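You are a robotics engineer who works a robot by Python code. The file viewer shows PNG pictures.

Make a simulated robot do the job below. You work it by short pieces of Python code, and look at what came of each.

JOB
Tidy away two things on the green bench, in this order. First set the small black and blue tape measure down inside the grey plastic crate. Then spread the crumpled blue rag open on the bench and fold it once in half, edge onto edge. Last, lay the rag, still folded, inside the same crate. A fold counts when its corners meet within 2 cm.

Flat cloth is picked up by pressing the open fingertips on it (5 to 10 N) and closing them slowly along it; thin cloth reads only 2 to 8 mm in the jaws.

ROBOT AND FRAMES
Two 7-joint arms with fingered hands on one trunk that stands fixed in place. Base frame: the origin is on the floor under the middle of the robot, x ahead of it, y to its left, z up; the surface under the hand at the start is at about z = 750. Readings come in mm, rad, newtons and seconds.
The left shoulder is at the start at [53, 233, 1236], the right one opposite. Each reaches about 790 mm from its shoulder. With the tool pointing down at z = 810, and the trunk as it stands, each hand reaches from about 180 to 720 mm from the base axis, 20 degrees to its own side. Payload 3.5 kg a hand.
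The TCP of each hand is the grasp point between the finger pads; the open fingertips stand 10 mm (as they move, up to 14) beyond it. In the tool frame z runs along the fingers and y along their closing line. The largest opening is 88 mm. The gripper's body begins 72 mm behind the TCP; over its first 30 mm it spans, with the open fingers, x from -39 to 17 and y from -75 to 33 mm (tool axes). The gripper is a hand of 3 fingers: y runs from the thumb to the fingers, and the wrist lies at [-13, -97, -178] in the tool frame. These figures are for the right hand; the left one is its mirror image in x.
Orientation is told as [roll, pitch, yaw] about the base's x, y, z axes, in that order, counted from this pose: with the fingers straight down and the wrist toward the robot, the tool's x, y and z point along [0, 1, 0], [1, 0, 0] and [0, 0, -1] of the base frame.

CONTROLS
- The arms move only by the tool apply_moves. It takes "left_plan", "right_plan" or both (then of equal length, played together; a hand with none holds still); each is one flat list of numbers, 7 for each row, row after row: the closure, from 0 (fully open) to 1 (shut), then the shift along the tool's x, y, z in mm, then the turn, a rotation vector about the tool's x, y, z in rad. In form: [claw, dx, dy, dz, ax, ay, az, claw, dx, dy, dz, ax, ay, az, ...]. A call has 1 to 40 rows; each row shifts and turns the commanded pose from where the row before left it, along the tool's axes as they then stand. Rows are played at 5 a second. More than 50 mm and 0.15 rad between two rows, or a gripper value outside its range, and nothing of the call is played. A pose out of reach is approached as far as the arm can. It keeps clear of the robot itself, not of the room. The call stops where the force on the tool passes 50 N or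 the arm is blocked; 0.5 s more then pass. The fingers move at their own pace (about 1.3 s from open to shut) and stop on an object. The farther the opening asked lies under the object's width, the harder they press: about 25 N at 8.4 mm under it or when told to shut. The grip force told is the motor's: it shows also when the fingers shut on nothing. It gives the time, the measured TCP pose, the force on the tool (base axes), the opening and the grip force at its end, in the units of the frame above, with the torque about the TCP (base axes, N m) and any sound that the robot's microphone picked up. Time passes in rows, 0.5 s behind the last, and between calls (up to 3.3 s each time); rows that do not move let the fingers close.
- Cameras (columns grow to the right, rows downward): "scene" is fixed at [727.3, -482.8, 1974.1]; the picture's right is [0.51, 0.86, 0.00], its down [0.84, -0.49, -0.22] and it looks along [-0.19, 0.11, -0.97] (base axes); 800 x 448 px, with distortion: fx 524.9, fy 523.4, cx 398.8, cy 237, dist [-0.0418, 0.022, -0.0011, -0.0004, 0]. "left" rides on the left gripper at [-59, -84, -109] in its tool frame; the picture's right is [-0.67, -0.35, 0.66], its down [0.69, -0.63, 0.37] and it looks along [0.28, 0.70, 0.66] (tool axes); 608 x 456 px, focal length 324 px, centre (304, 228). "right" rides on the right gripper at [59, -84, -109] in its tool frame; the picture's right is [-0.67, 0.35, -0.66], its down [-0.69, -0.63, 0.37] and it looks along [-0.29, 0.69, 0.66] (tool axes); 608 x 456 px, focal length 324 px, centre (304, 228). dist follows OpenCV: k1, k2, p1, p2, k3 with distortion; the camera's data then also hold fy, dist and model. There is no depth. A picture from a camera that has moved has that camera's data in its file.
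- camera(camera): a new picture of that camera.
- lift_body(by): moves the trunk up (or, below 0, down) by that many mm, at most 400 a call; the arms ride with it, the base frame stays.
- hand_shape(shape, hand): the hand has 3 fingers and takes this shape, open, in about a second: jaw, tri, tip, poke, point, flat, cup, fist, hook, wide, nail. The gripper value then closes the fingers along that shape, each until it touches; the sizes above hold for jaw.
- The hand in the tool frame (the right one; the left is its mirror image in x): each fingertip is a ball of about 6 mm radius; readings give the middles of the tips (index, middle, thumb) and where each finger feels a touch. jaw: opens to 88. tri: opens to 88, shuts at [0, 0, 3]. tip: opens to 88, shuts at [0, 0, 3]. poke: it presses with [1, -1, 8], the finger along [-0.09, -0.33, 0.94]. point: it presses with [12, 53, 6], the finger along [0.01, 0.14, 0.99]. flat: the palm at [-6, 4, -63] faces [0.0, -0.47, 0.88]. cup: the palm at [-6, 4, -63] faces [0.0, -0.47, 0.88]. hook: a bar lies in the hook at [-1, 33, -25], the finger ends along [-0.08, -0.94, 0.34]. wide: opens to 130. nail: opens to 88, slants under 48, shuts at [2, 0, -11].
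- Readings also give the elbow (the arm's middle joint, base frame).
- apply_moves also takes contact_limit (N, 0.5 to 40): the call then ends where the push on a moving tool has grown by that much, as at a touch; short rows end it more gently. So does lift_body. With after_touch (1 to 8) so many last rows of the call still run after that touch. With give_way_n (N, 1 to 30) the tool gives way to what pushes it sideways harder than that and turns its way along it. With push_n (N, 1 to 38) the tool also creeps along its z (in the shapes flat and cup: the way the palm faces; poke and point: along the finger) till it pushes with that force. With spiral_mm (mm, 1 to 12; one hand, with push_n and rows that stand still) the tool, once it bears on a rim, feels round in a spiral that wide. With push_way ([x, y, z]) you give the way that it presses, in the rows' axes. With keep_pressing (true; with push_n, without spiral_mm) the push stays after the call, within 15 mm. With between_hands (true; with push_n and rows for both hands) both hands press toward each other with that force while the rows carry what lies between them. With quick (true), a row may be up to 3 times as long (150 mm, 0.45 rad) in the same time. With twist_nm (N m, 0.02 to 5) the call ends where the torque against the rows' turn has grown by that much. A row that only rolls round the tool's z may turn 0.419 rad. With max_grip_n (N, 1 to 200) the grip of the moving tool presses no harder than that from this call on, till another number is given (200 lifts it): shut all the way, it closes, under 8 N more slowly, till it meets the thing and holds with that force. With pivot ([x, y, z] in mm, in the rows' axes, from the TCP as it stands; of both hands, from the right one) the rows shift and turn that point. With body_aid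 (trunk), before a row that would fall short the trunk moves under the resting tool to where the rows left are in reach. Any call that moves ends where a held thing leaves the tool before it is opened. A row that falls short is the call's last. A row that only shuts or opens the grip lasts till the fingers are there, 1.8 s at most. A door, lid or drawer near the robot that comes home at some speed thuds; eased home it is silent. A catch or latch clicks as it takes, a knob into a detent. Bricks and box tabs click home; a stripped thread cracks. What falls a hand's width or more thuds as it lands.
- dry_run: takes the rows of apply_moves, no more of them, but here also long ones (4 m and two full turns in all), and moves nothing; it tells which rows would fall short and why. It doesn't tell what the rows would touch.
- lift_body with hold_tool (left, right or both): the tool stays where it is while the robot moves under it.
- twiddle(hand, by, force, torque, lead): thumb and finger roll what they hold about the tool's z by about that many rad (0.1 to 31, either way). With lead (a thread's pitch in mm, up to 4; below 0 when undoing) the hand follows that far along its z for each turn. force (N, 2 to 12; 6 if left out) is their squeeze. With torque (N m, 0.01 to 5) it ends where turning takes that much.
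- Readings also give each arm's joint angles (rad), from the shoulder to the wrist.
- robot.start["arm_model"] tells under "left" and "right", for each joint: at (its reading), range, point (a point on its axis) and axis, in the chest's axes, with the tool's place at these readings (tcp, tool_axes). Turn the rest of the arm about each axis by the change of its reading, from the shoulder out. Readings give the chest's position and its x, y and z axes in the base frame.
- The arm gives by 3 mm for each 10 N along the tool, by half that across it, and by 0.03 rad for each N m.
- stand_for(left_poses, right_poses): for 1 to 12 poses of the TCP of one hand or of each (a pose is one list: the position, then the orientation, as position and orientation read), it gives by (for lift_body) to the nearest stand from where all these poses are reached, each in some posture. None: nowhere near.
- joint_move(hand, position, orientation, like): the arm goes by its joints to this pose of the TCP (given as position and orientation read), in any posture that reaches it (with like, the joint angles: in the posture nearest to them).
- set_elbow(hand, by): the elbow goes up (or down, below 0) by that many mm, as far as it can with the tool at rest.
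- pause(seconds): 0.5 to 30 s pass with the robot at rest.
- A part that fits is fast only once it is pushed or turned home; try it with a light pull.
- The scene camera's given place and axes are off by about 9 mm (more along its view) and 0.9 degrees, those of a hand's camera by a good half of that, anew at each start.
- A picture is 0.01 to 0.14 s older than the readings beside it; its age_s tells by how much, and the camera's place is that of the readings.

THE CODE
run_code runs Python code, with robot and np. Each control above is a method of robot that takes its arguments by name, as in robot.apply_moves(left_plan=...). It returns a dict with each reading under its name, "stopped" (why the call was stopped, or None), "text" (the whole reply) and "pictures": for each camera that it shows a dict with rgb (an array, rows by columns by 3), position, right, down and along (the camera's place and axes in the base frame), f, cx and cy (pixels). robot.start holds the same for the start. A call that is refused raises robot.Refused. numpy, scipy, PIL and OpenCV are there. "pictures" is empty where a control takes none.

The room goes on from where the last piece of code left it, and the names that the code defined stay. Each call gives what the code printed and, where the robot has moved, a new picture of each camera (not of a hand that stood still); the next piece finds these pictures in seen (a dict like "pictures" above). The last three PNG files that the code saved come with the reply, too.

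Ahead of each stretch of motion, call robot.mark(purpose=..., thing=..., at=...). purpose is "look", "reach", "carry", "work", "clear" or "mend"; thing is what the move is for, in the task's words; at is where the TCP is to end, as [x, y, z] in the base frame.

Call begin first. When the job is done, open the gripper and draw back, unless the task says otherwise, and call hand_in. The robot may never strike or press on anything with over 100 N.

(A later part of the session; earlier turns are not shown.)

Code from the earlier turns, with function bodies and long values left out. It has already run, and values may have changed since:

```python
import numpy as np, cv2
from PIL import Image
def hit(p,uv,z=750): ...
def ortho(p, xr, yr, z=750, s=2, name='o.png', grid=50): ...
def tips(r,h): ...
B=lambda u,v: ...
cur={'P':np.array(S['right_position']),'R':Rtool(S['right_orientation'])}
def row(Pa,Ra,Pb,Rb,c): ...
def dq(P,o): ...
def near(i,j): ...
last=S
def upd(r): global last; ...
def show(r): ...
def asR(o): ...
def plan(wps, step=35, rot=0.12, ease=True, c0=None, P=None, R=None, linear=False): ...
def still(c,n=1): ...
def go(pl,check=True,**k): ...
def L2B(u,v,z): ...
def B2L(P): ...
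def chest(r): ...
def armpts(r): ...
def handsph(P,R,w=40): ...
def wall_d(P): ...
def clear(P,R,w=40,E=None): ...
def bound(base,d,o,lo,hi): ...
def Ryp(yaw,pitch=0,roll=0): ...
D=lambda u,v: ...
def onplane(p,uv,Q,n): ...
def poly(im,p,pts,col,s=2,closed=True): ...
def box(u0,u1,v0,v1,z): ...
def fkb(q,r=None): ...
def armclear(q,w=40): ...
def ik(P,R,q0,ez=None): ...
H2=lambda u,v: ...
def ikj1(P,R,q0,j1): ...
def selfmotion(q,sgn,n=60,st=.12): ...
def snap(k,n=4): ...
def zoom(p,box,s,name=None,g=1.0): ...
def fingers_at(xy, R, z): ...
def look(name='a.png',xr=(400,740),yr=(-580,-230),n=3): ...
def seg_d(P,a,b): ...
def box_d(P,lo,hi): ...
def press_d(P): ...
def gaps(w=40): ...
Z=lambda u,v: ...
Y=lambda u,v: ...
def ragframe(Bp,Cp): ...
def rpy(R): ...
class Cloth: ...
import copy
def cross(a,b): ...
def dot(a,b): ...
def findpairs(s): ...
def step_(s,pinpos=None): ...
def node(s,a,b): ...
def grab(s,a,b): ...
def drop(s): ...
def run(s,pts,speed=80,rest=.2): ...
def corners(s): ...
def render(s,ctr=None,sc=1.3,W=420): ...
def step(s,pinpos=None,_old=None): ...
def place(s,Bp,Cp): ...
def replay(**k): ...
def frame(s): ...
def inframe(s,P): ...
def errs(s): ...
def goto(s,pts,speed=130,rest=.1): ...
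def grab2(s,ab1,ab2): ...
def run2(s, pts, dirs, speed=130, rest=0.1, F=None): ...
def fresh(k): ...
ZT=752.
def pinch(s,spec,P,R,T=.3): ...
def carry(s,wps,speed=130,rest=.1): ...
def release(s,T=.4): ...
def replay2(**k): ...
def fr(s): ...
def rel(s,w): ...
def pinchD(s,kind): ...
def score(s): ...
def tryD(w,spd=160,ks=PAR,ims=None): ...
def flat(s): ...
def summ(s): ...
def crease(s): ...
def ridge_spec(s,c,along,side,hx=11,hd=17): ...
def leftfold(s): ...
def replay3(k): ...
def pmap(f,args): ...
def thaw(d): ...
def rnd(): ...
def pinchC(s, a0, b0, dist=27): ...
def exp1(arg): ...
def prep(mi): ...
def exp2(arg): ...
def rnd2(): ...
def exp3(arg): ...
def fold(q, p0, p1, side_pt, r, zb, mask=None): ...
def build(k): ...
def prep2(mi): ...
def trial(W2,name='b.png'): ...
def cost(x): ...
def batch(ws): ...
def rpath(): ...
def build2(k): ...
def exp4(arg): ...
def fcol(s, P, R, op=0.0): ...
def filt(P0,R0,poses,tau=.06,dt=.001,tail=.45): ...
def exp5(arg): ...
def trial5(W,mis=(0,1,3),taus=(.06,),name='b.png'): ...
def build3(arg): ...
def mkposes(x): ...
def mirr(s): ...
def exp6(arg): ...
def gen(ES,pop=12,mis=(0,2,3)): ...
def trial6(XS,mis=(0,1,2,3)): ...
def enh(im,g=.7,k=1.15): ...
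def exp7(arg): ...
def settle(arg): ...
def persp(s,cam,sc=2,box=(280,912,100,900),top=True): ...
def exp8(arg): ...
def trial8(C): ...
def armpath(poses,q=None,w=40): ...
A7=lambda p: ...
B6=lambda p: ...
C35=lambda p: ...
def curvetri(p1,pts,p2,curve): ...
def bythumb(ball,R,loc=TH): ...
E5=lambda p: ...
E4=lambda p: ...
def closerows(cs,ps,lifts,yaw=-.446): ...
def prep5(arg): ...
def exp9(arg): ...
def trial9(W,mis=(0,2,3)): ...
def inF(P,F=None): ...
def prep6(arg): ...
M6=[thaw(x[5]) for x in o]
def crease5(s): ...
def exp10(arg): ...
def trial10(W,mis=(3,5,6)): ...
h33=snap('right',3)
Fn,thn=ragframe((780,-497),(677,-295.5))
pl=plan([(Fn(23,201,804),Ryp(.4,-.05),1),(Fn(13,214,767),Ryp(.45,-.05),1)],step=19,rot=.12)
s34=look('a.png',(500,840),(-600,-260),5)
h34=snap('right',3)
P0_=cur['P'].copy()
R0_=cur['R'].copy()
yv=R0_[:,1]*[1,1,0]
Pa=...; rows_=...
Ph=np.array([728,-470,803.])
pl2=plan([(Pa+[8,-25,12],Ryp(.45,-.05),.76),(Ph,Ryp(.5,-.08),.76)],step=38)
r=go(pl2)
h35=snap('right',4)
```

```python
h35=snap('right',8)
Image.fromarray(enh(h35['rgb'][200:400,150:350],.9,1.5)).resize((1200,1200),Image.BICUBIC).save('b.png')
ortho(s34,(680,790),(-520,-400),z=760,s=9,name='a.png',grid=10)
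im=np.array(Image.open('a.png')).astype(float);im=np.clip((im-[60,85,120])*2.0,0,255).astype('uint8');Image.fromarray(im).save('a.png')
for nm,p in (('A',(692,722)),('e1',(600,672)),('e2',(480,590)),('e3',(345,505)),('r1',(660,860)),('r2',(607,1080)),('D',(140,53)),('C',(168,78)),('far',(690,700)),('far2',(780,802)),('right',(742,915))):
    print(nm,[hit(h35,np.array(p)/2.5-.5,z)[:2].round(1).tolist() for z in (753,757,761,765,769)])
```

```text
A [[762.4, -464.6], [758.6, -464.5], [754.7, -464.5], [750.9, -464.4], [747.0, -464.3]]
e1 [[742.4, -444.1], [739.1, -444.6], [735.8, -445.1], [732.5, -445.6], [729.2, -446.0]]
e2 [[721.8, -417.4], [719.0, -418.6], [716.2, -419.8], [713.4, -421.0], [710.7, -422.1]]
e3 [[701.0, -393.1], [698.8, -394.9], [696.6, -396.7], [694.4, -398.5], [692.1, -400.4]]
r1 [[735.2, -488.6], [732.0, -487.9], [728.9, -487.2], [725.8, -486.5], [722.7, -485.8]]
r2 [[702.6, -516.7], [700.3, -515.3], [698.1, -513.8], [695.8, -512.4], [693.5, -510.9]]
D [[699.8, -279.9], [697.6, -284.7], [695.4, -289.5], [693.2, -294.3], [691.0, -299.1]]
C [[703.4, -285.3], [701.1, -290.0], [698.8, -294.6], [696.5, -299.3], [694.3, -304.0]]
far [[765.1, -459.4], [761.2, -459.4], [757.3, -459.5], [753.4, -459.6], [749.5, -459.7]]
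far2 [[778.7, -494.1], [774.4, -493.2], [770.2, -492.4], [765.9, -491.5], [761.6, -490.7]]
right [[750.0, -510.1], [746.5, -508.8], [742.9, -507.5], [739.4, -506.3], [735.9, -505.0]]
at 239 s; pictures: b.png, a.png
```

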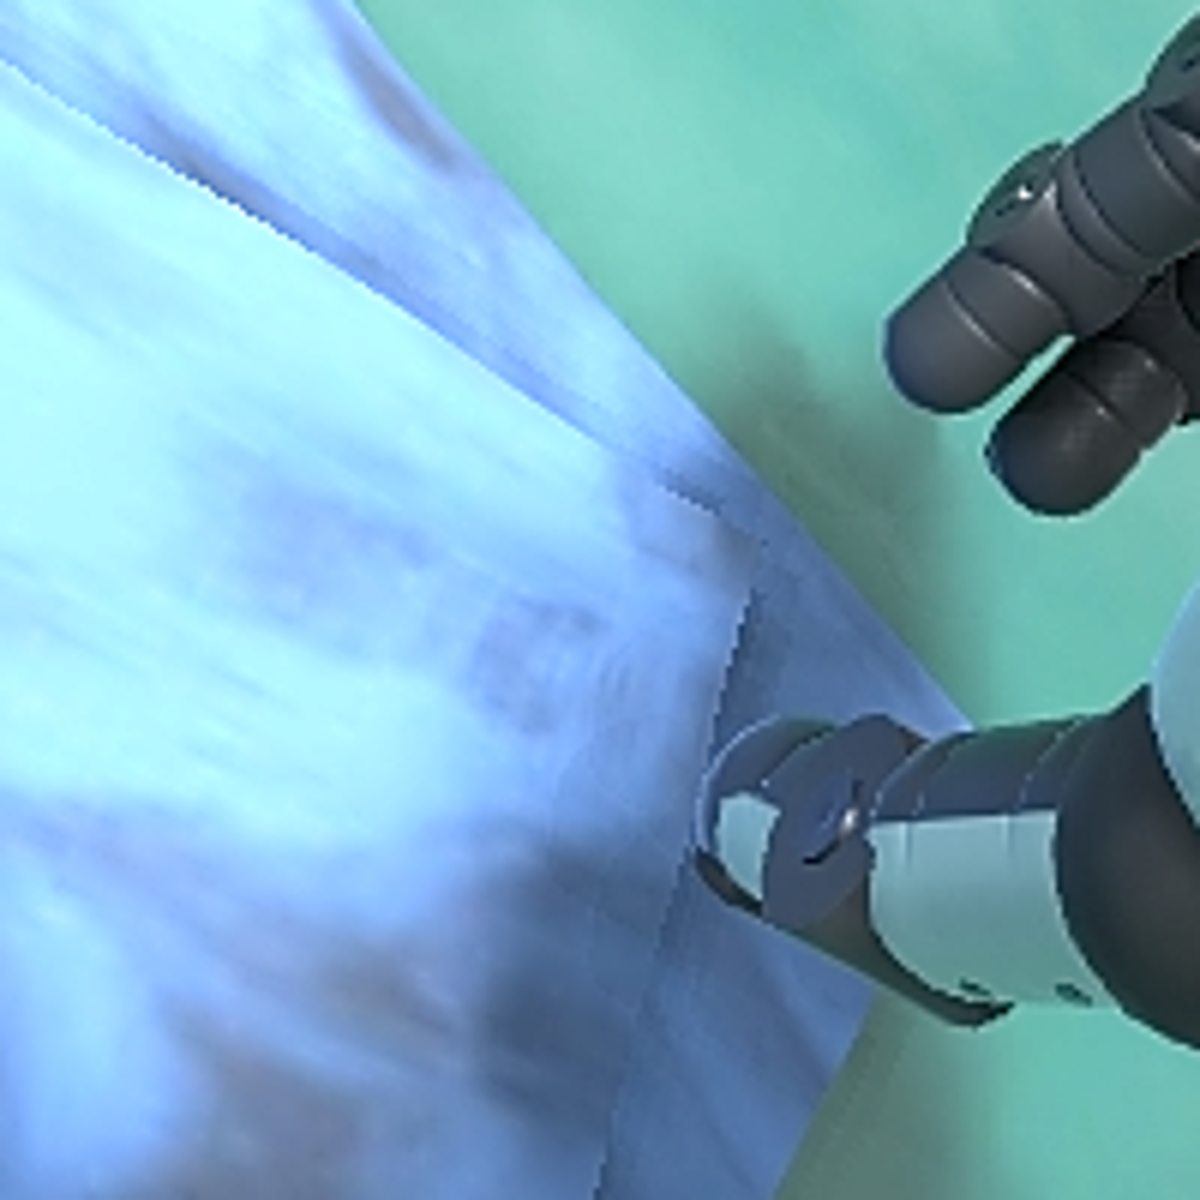

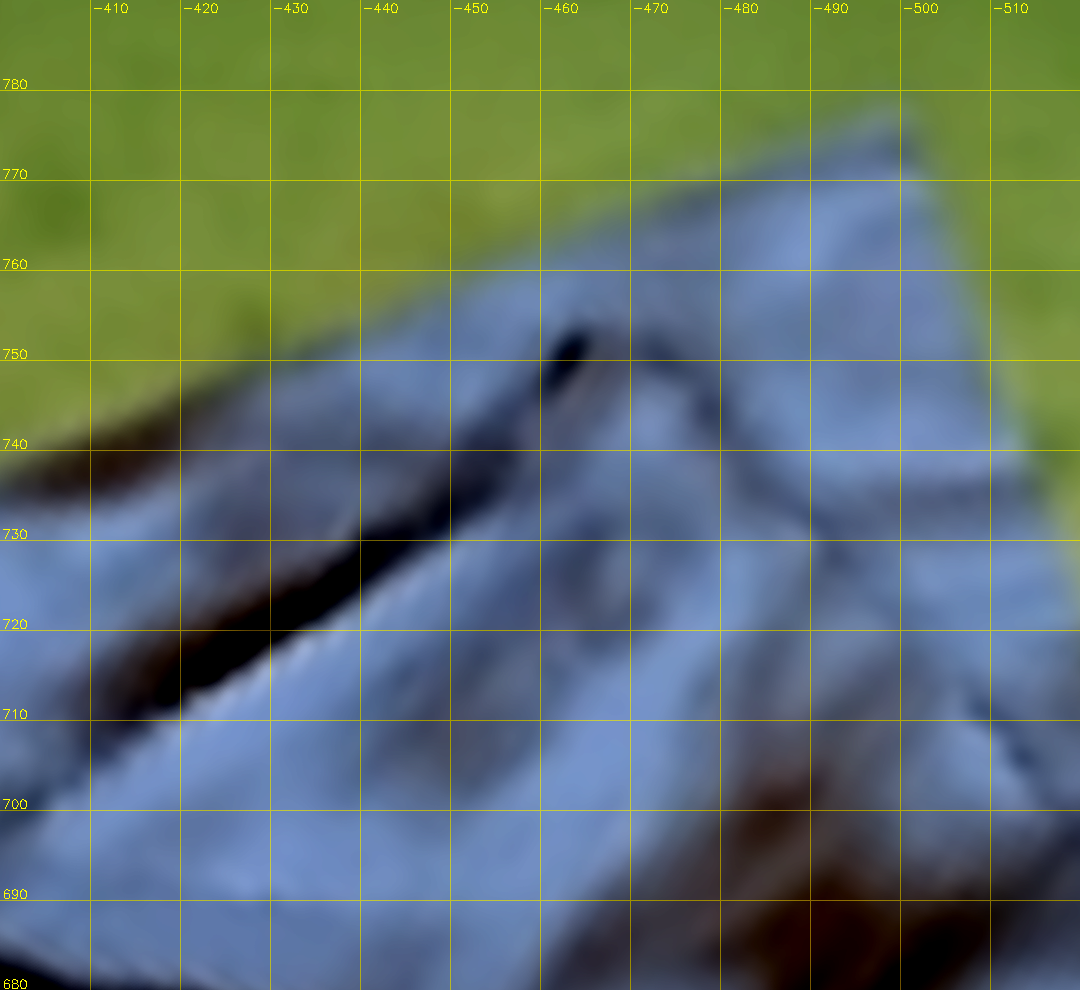

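```python
def prep7(mi):
    s=copy.deepcopy(M6[mi]);Fm,_=fr(s);carry(s,[(Fm(45,198,796),s.R),(Fm(52,182,838),s.R)],140,.08)
    Fm,_=fr(s);carry(s,[(Fm(23,201,802),s.R),(Fm(20,212,763),s.R)],140,.05);release(s,.25)
    return (summ(s),crease5(s),render(s,(690,-420),1.,300),s)
o=pmap(prep7,[1,4,5,6]);print([x[:2] for x in o]);M7=[thaw(x[3]) for x in o]
Image.fromarray(np.hstack([x[2] for x in o])).save('a.png')
def exp11(arg):
    mi,w=arg;s=copy.deepcopy(M7[mi]);i=node(s,210,14);s.pin=([i],);s.loc=np.array([[0,0,0.]]);s.fac();s.P=s.x[i]+[0,0,ZT];B0=s.x[[0,s.N-1]].copy();Fm,_=fr(s)
    carry(s,[(Fm(*p),s.R) for p in w],130,.05);sl=round(float(np.linalg.norm(s.x[[0,s.N-1]]-B0,axis=1).max()));release(s,.25)
    return (summ(s)[:2],round(mirr(s)),sl,render(s,(690,-420),.8,250))
def trial11(W,mis=(1,2,3)):
    o=pmap(exp11,[(mi,w) for w in W for mi in mis]);n=len(mis)
    for i in range(len(W)): print(i,[x[:3] for x in o[n*i:n*i+n]])
    r_=[np.hstack([x[3] for x in o[n*i:n*i+n]]) for i in range(len(W))]
    if len(r_)%2: r_.append(r_[0]*0)
    h=len(r_)//2;Image.fromarray(np.hstack([np.vstack(r_[:h]),np.vstack(r_[h:])])).save('b.png')
trial11([[(18,35,772),(13,12,762)],
         [(22,42,785),(18,22,790),(13,12,762)],
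         [(28,48,795),(30,38,818),(17,18,795),(13,12,762)],
         [(35,55,800),(45,45,838),(22,22,808),(13,12,762)],
         [(25,60,800),(25,60,830),(12,25,800),(13,12,762)],
         [(30,45,795),(40,28,825),(20,12,800),(13,12,762)]])
```

```text
[(([2, 27], [18, -1], 13), [112, 112, 113, 113, 112]), (([2, 27], [27, 1], 12), [111, 112, 111, 112, 112]), (([2, 28], [3, -17], 15), [111, 111, 115, 112, 112]), (([2, 30], [26, -1], 15), [108, 111, 112, 112, 112])]
0 [(([0, 2], [27, -3]), 5, 2), (([0, 0], [3, -15]), 8, 2), (([0, 1], [29, -2]), 3, 4)]
1 [(([27, -1], [27, -3]), 6, 3), (([0, -5], [2, -5]), 6, 4), (([1, -2], [14, -3]), 2, 3)]
2 [(([18, -1], [25, -2]), 5, 8), (([4, -6], [2, -7]), 7, 7), (([0, -1], [14, -3]), 2, 4)]
3 [(([0, -2], [24, -5]), 3, 4), (([9, 1], [1, -13]), 12, 7), (([1, -2], [14, -3]), 2, 4)]
4 [(([21, -2], [26, -2]), 6, 7), (([0, -4], [2, -10]), 6, 4), (([0, 0], [0, 0]), 1, 4)]
5 [(([0, -3], [26, -6]), 4, 8), (([3, 4], [0, -13]), 10, 6), (([1, -3], [18, -6]), 3, 8)]
at 239 s; pictures: a.png, b.png
```

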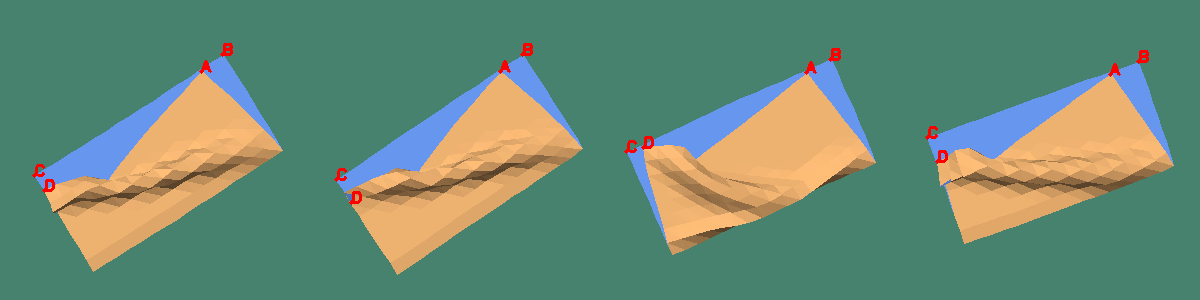

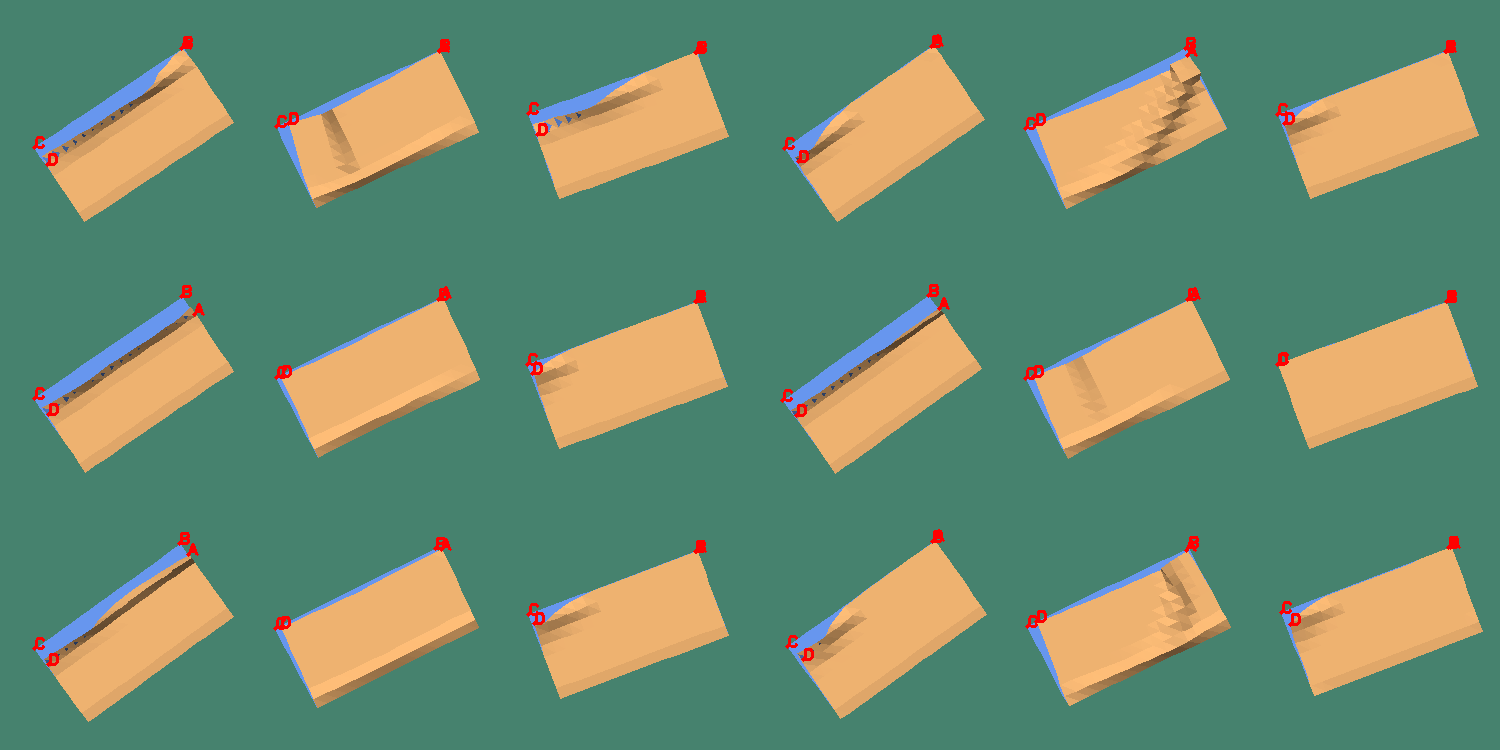

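```python
YA=.75;TH=np.array([-.4,-22.1,2.7]);Rg=Ryp(YA,-.07);Pg=bythumb((720,-474,770),Rg,TH);print(Pg,Pg+Rg@[5,20.9,2.6],Pg+Rg@[-9.4,20.5,3.1])
robot.mark(purpose='reach',thing='blue rag',at=[float(x) for x in Pg-[0,0,11]])
pl=plan([(Pg+[0,0,12],Ryp(YA-.03,-.07),.76),(Pg,Rg,.76)],step=16,rot=.12);print(gaps(35),armpath(plan.poses)[0][-1])
assert min(gaps(35))>12
r=go(pl)
pl=plan([(Pg-[0,0,14],Rg,.76)],step=2.2,ease=False,linear=True);print(gaps(35)[-1])
r=go(pl,contact_limit=1.8);print(r['right_fingertips'],tips(r,'right'))
h36=snap('right',4)
Image.fromarray(enh(h36['rgb'][180:420,200:440],.6,1.15)).resize((1200,1200),Image.BICUBIC).save('b.png')
```

```text
[ 735.7 -458.8  774.2] [ 747.7 -440.8  773.1] [ 757.2 -451.6  772.6]
[39, 34, 23, 18] (np.float64(0.0), 160, 18, [398, -446, 899])
t 239.7 stopped None P [738.8, -457.6, 772.5] o [0.003, -0.069, 0.745] F [0.1, -0.7, 0.1] w 30.7 g 0.0 elbow [396.0, -450.9, 901.2]
   right joints allow a turn about the tool's z of: [2.618, 0.0]
14
t 241.7 stopped stopped in row 6 (right hand): the force on the tool changed by as much as was asked; the commanded pose now lies on the row's line, as far along as the tool got P [734.0, -459.5, 763.1] o [-0.003, -0.068, 0.752] F [-0.2, 0.7, 0.7] w 30.8 g 0.0 elbow [387.3, -453.8, 893.6]
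   right joints allow a turn about the tool's z of: [2.618, -0.175]
   stopped in row 6 (right hand): the force on the tool changed by as much as was asked; the commanded pose now lies on the row's line, as far along as the tool got
[[5.0, 20.9, 2.6], [-9.4, 20.5, 3.1], [-0.4, -22.1, 2.7]] [[ 745.9 -441.5  761.9]
 [ 755.5 -452.3  761.4]
 [ 718.3 -474.7  758.9]]
at 242 s; pictures: scene, right, b.png
```

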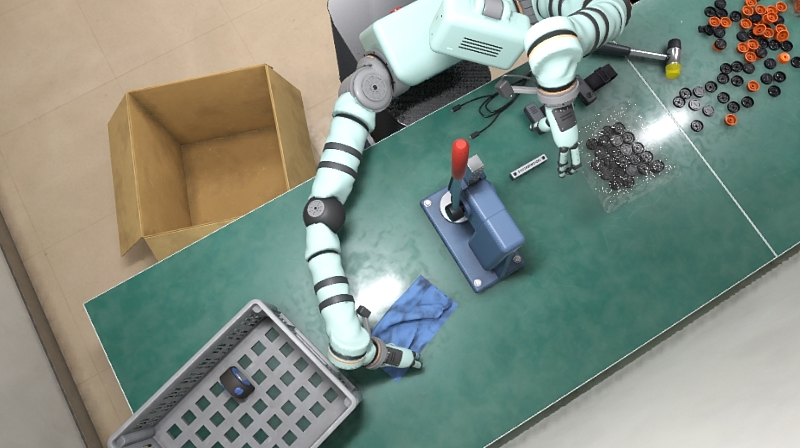

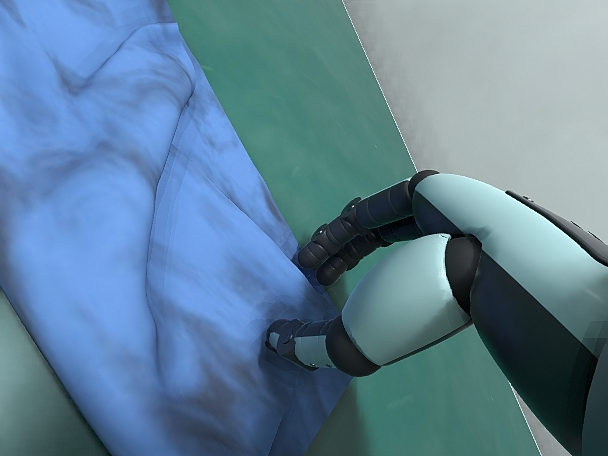

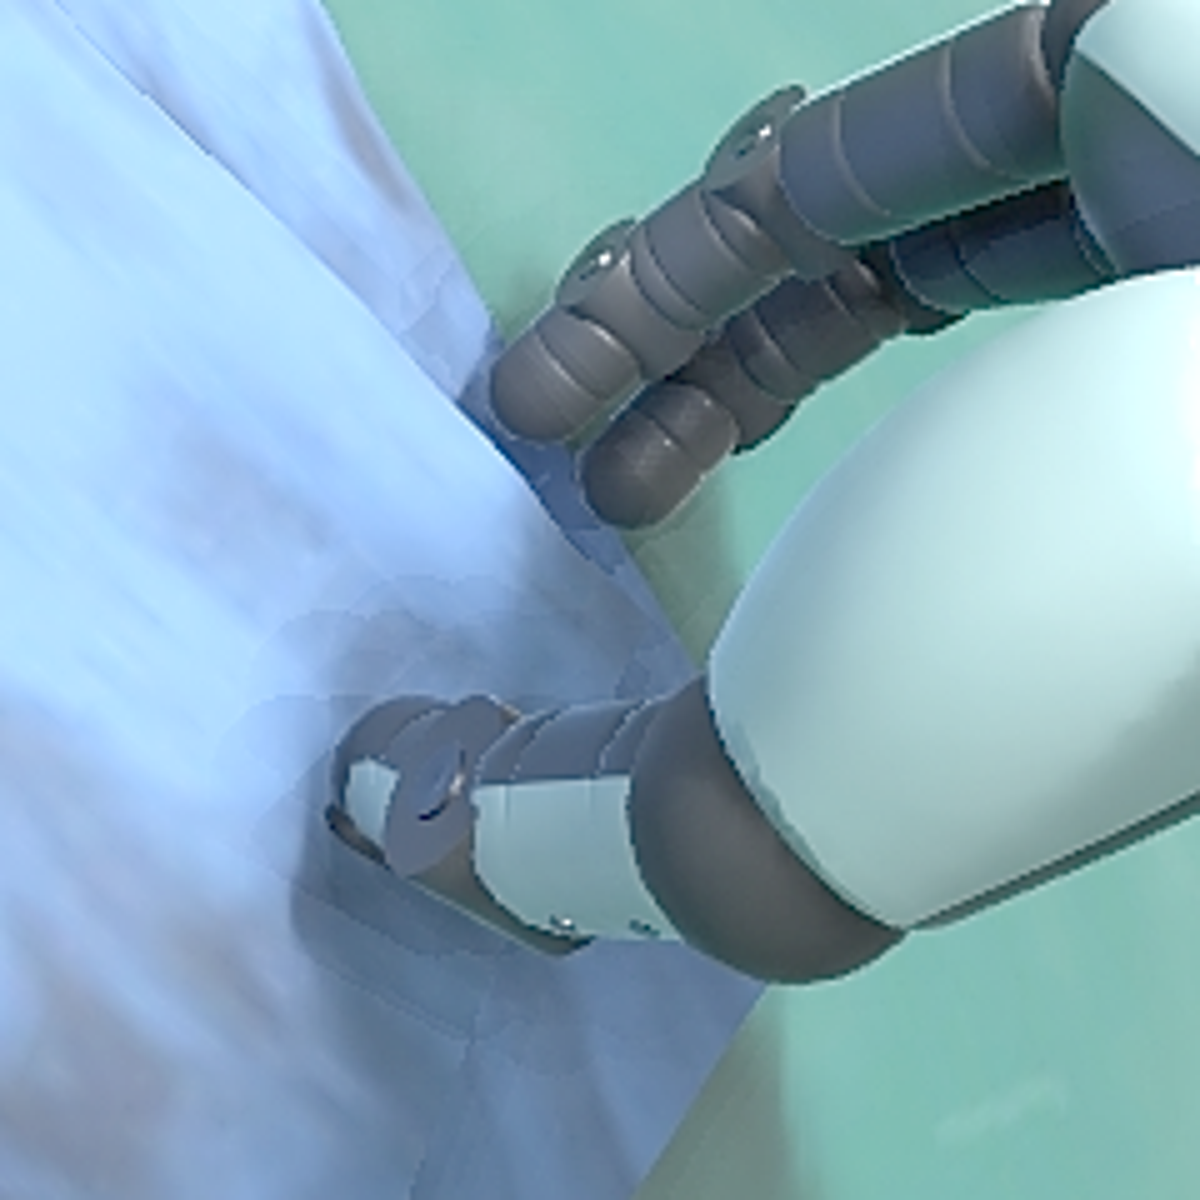

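```python
ed35=np.array([(345,505),(480,590),(600,672),(650,700),(692,722)])/2.5-.5
for p in [(210,150),(380,325),(460,400),(520,470),(590,555),(660,625)]:
    print(p,[hit(h36,E5(p),z)[:2].round(1).tolist() for z in (758,762,766,770)])
print('far',[hit(h36,E5(p),755.5)[:2].round(1).tolist() for p in [(320,0),(470,290),(700,675)]])
```

```text
(210, 150) [[717.4, -413.0], [714.1, -415.2], [710.7, -417.5], [707.4, -419.8]]
(380, 325) [[733.1, -431.0], [729.2, -432.6], [725.3, -434.2], [721.4, -435.8]]
(460, 400) [[741.2, -439.2], [737.0, -440.5], [732.8, -441.8], [728.6, -443.1]]
(520, 470) [[746.9, -447.0], [742.5, -448.0], [738.1, -449.1], [733.7, -450.1]]
(590, 555) [[753.6, -456.7], [749.0, -457.4], [744.3, -458.1], [739.6, -458.7]]
(660, 625) [[761.2, -465.1], [756.3, -465.5], [751.4, -465.9], [746.4, -466.3]]
far [[739.8, -391.4], [750.1, -425.9], [768.4, -471.0]]
at 242 s; pictures: none, as the robot has not moved
```

```python
ball=tips(last,'right')[2].copy()
rows_=[];Pa,Ra=cur['P'],cur['R']
for c,p in zip([.79,.82,.85,.88,.94,1,1],[-.05,-.055,-.065,-.08,-.08,-.08,-.08]):
    cc=min(c,.88);Rb=Ryp(.75,p);Pb=bythumb(ball,Rb,np.array([-.4,-(6.5+65*(1-cc)),2.5]));rows_+=row(Pa,Ra,Pb,Rb,c);Pa,Ra=Pb,Rb
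plan.poses=[(Pb,Rb)];print(gaps(10))
r=go([float(x) for x in rows_]);print(r['right_fingertips'],tips(r,'right'))
h37=snap('right',3)
Image.fromarray(enh(h37['rgb'][180:420,200:440],.6,1.15)).resize((1200,1200),Image.BICUBIC).save('b.png')
```

```text
[10]
t 243.8 stopped None P [728.7, -465.7, 761.6] o [0.004, -0.081, 0.754] F [0.1, 0.3, 0.1] w 7.3 g 13.5 elbow [381.1, -459.2, 891.6]
   right joints allow a turn about the tool's z of: [2.793, -0.175]
[[4.9, 7.0, 2.6], [-8.8, 7.0, 1.4], [0.5, -2.2, 0.0]] [[ 730.6 -457.2  759.6]
 [ 739.9 -467.3  760.7]
 [ 726.8 -466.8  761.4]]
at 244 s; pictures: scene, right, b.png
```

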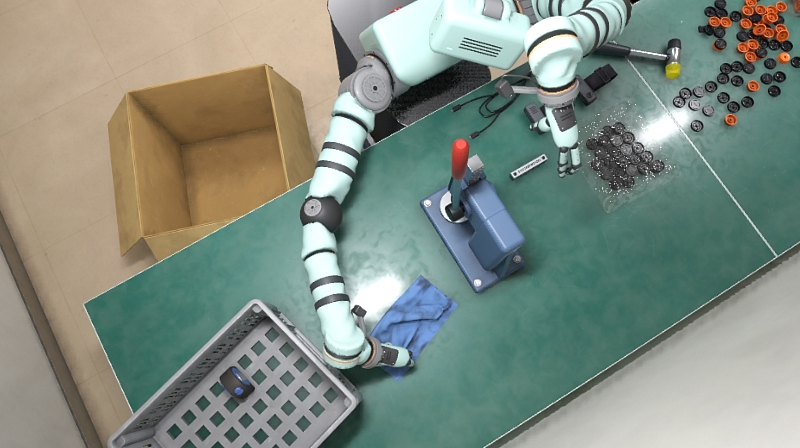

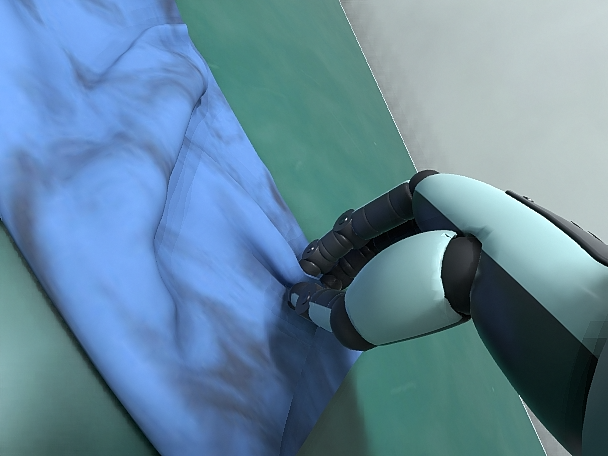

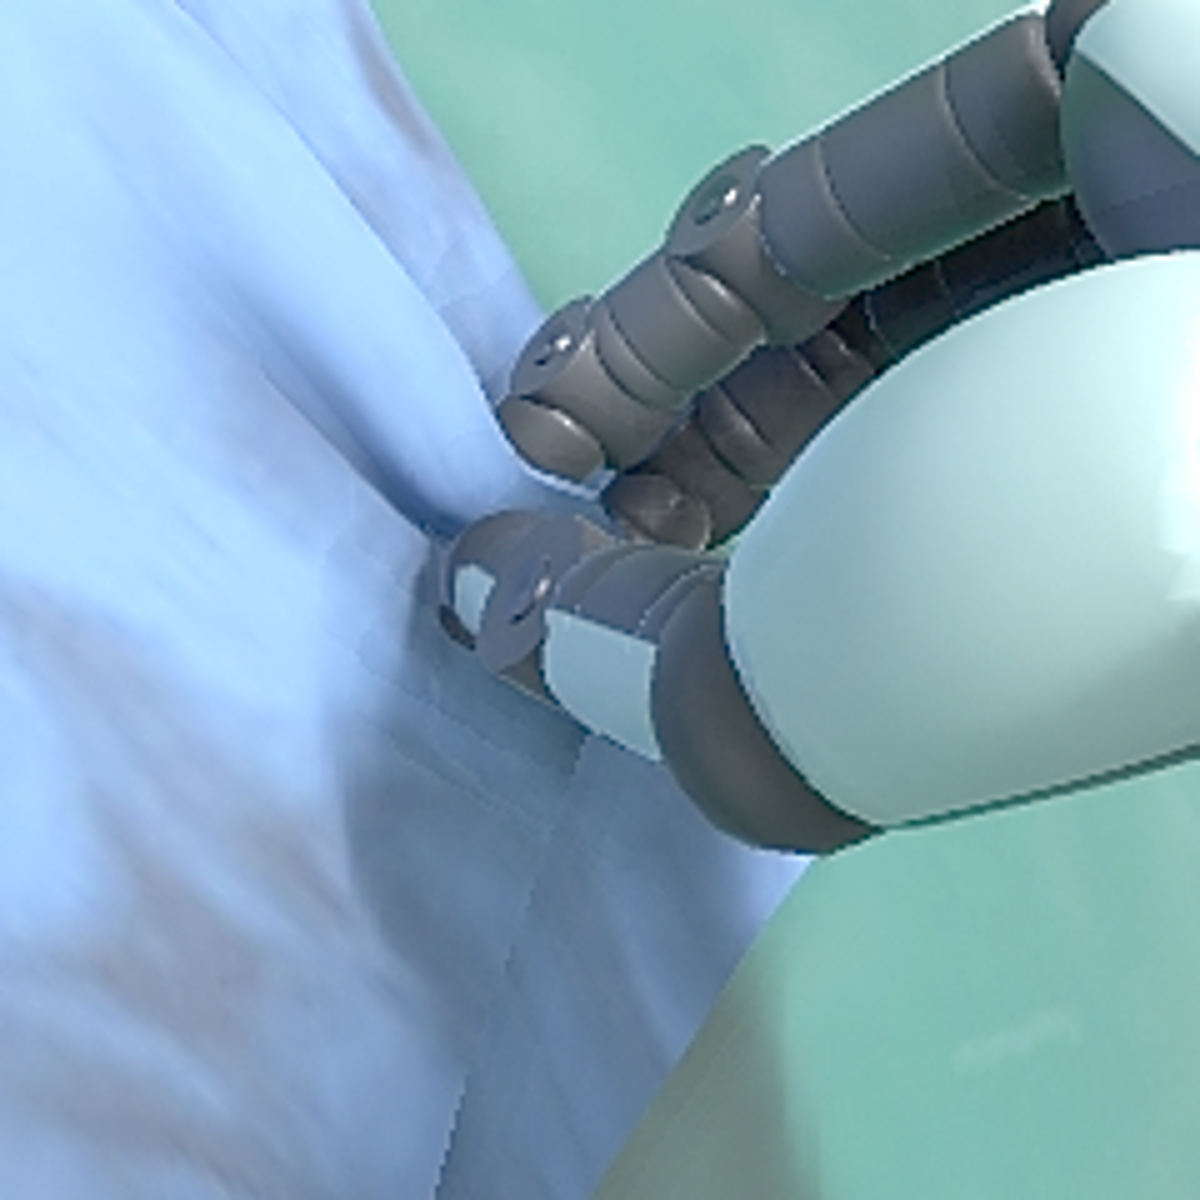

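```python
Fn,thn=ragframe((777,-501),(699,-289));print(thn,inF(cur['P'],Fn))
robot.mark(purpose='work',thing='blue rag',at=[float(x) for x in Fn(35,50,812)])
pl=plan([(Fn(34,51,772),Ryp(.72,-.08),1),(Fn(35,50,812),Ryp(.5,-.08),1)],step=11,rot=.12);print(len(pl)//7,gaps(10))
r=go(pl);print(r['right_fingertips'])
s38=look('a.png',(520,840),(-580,-260),5);h38=snap('right',3);Image.fromarray(enh(h38['rgb'])).resize((1520,1140),Image.BICUBIC).save('b.png')
```

```text
0.3525531338101769 [ 33.1  49.8 761.6]
6 [11, 20, 29, 39, 45, 47]
t 245.4 stopped None P [725.6, -463.9, 811.7] o [-0.004, -0.081, 0.497] F [0.3, 1.0, -0.2] w 3.1 g 14.1 elbow [353.2, -481.3, 913.5]
   right joints allow a turn about the tool's z of: [2.443, -0.349]
[[5.8, 7.5, 3.1], [-9.4, 6.1, 1.7], [0.7, -0.1, 0.1]]
at 246 s; pictures: scene, right, a.png, b.png
```

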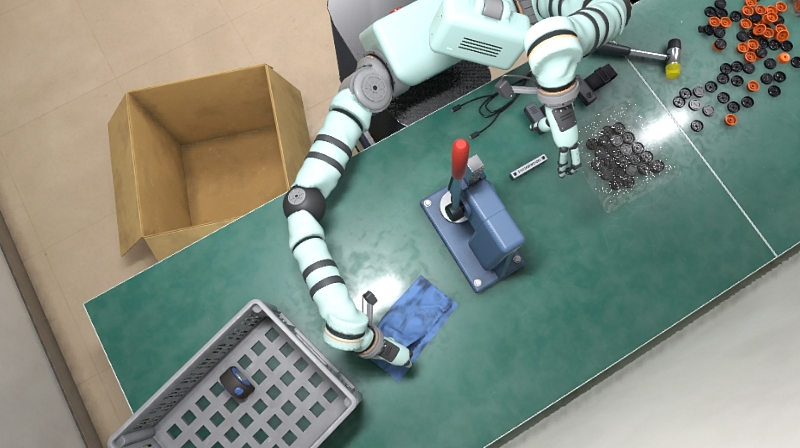

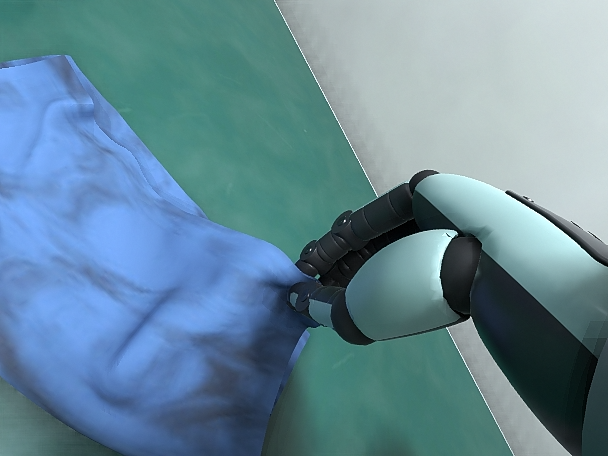

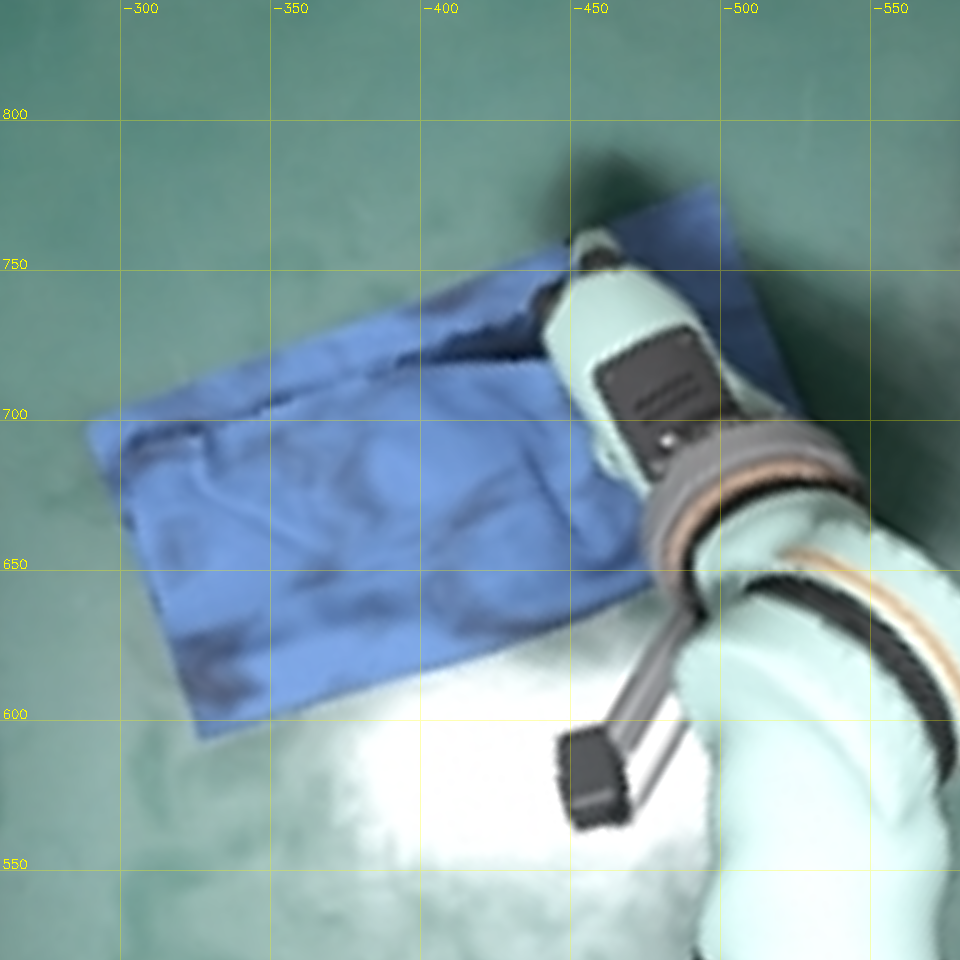

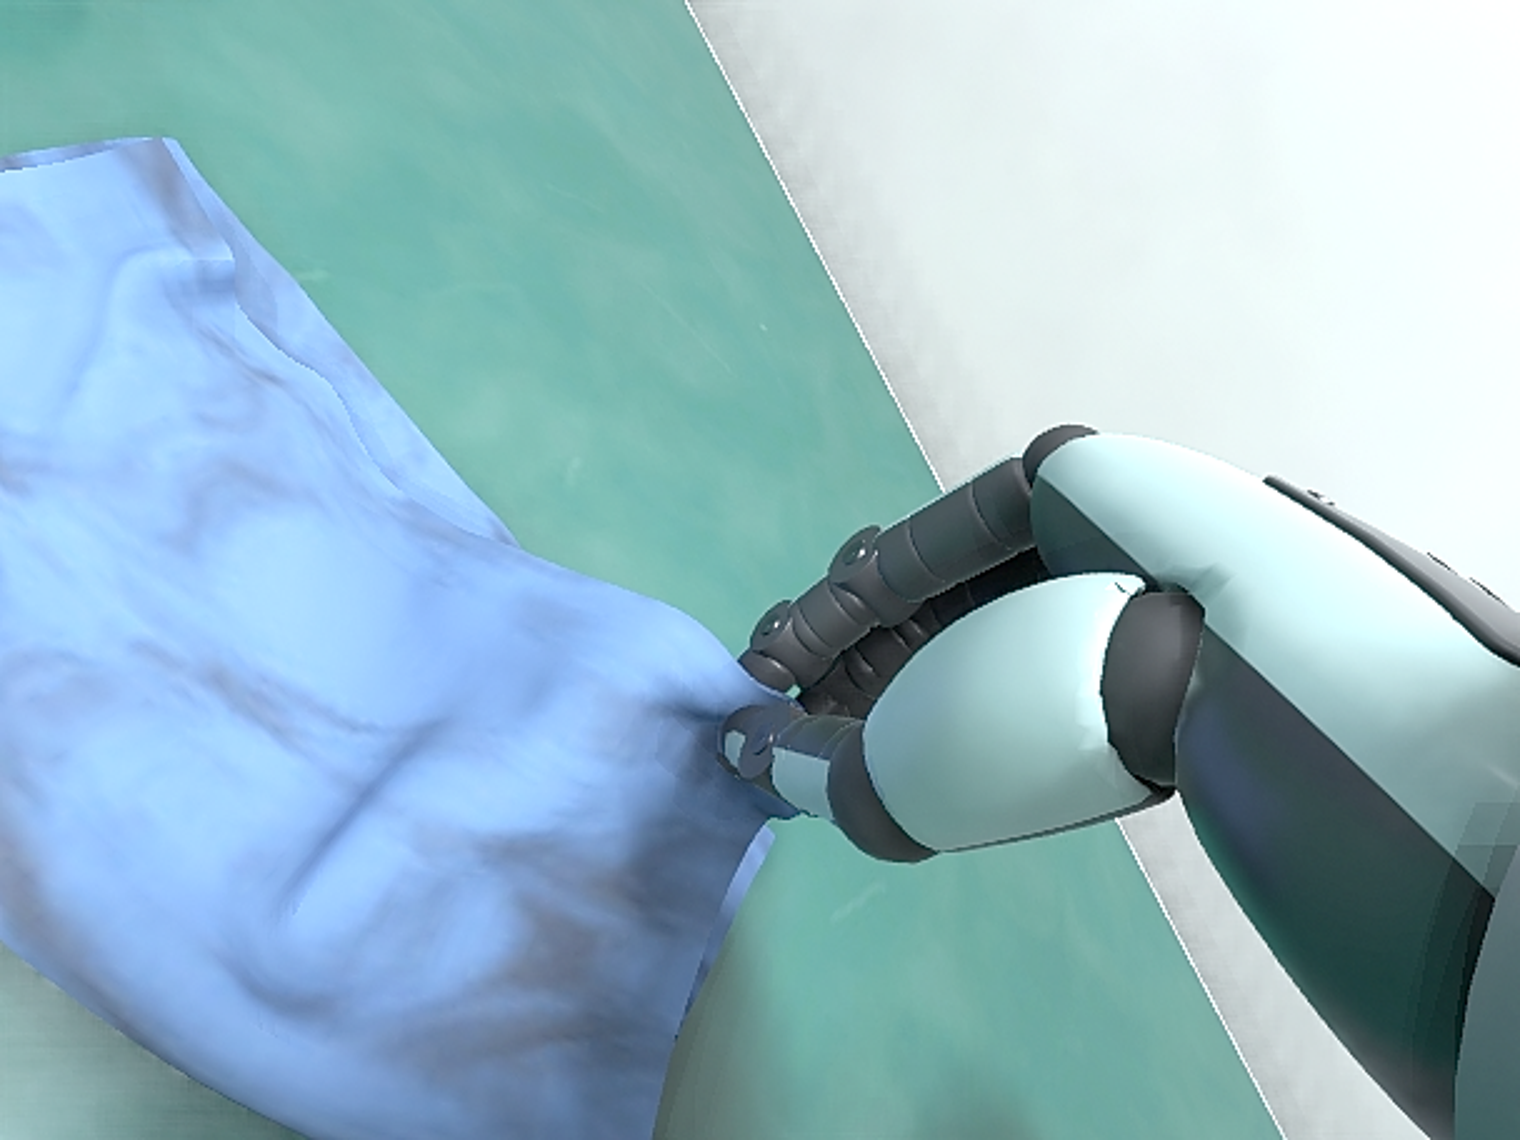

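```python
Fn,thn=ragframe((778,-499),(699,-289))
robot.mark(purpose='work',thing='blue rag',at=[float(x) for x in Fn(12,20,766)])
pl=plan([(Fn(19,32,793),Ryp(.42,-.07),1),(Fn(12,20,766),Ryp(.36,-.05),1)],step=14,rot=.12);print(len(pl)//7,gaps(10))
r=go(pl);print(r['right_fingertips'])
s39=look('a.png',(520,840),(-580,-260),5);h39=snap('right',3);Image.fromarray(enh(h39['rgb'])).resize((1520,1140),Image.BICUBIC).save('b.png')
```

```text
6 [47, 41, 35, 31, 26, 24]
t 247.4 stopped None P [760.7, -486.8, 764.9] o [0.002, -0.05, 0.362] F [0.8, -0.2, 0.4] w 3.1 g 14.0 elbow [390.9, -454.8, 900.4]
   right joints allow a turn about the tool's z of: [1.92, -0.175]
[[5.8, 7.5, 3.1], [-9.4, 6.1, 1.7], [0.7, -0.1, 0.1]]
at 247 s; pictures: scene, right, a.png, b.png
```

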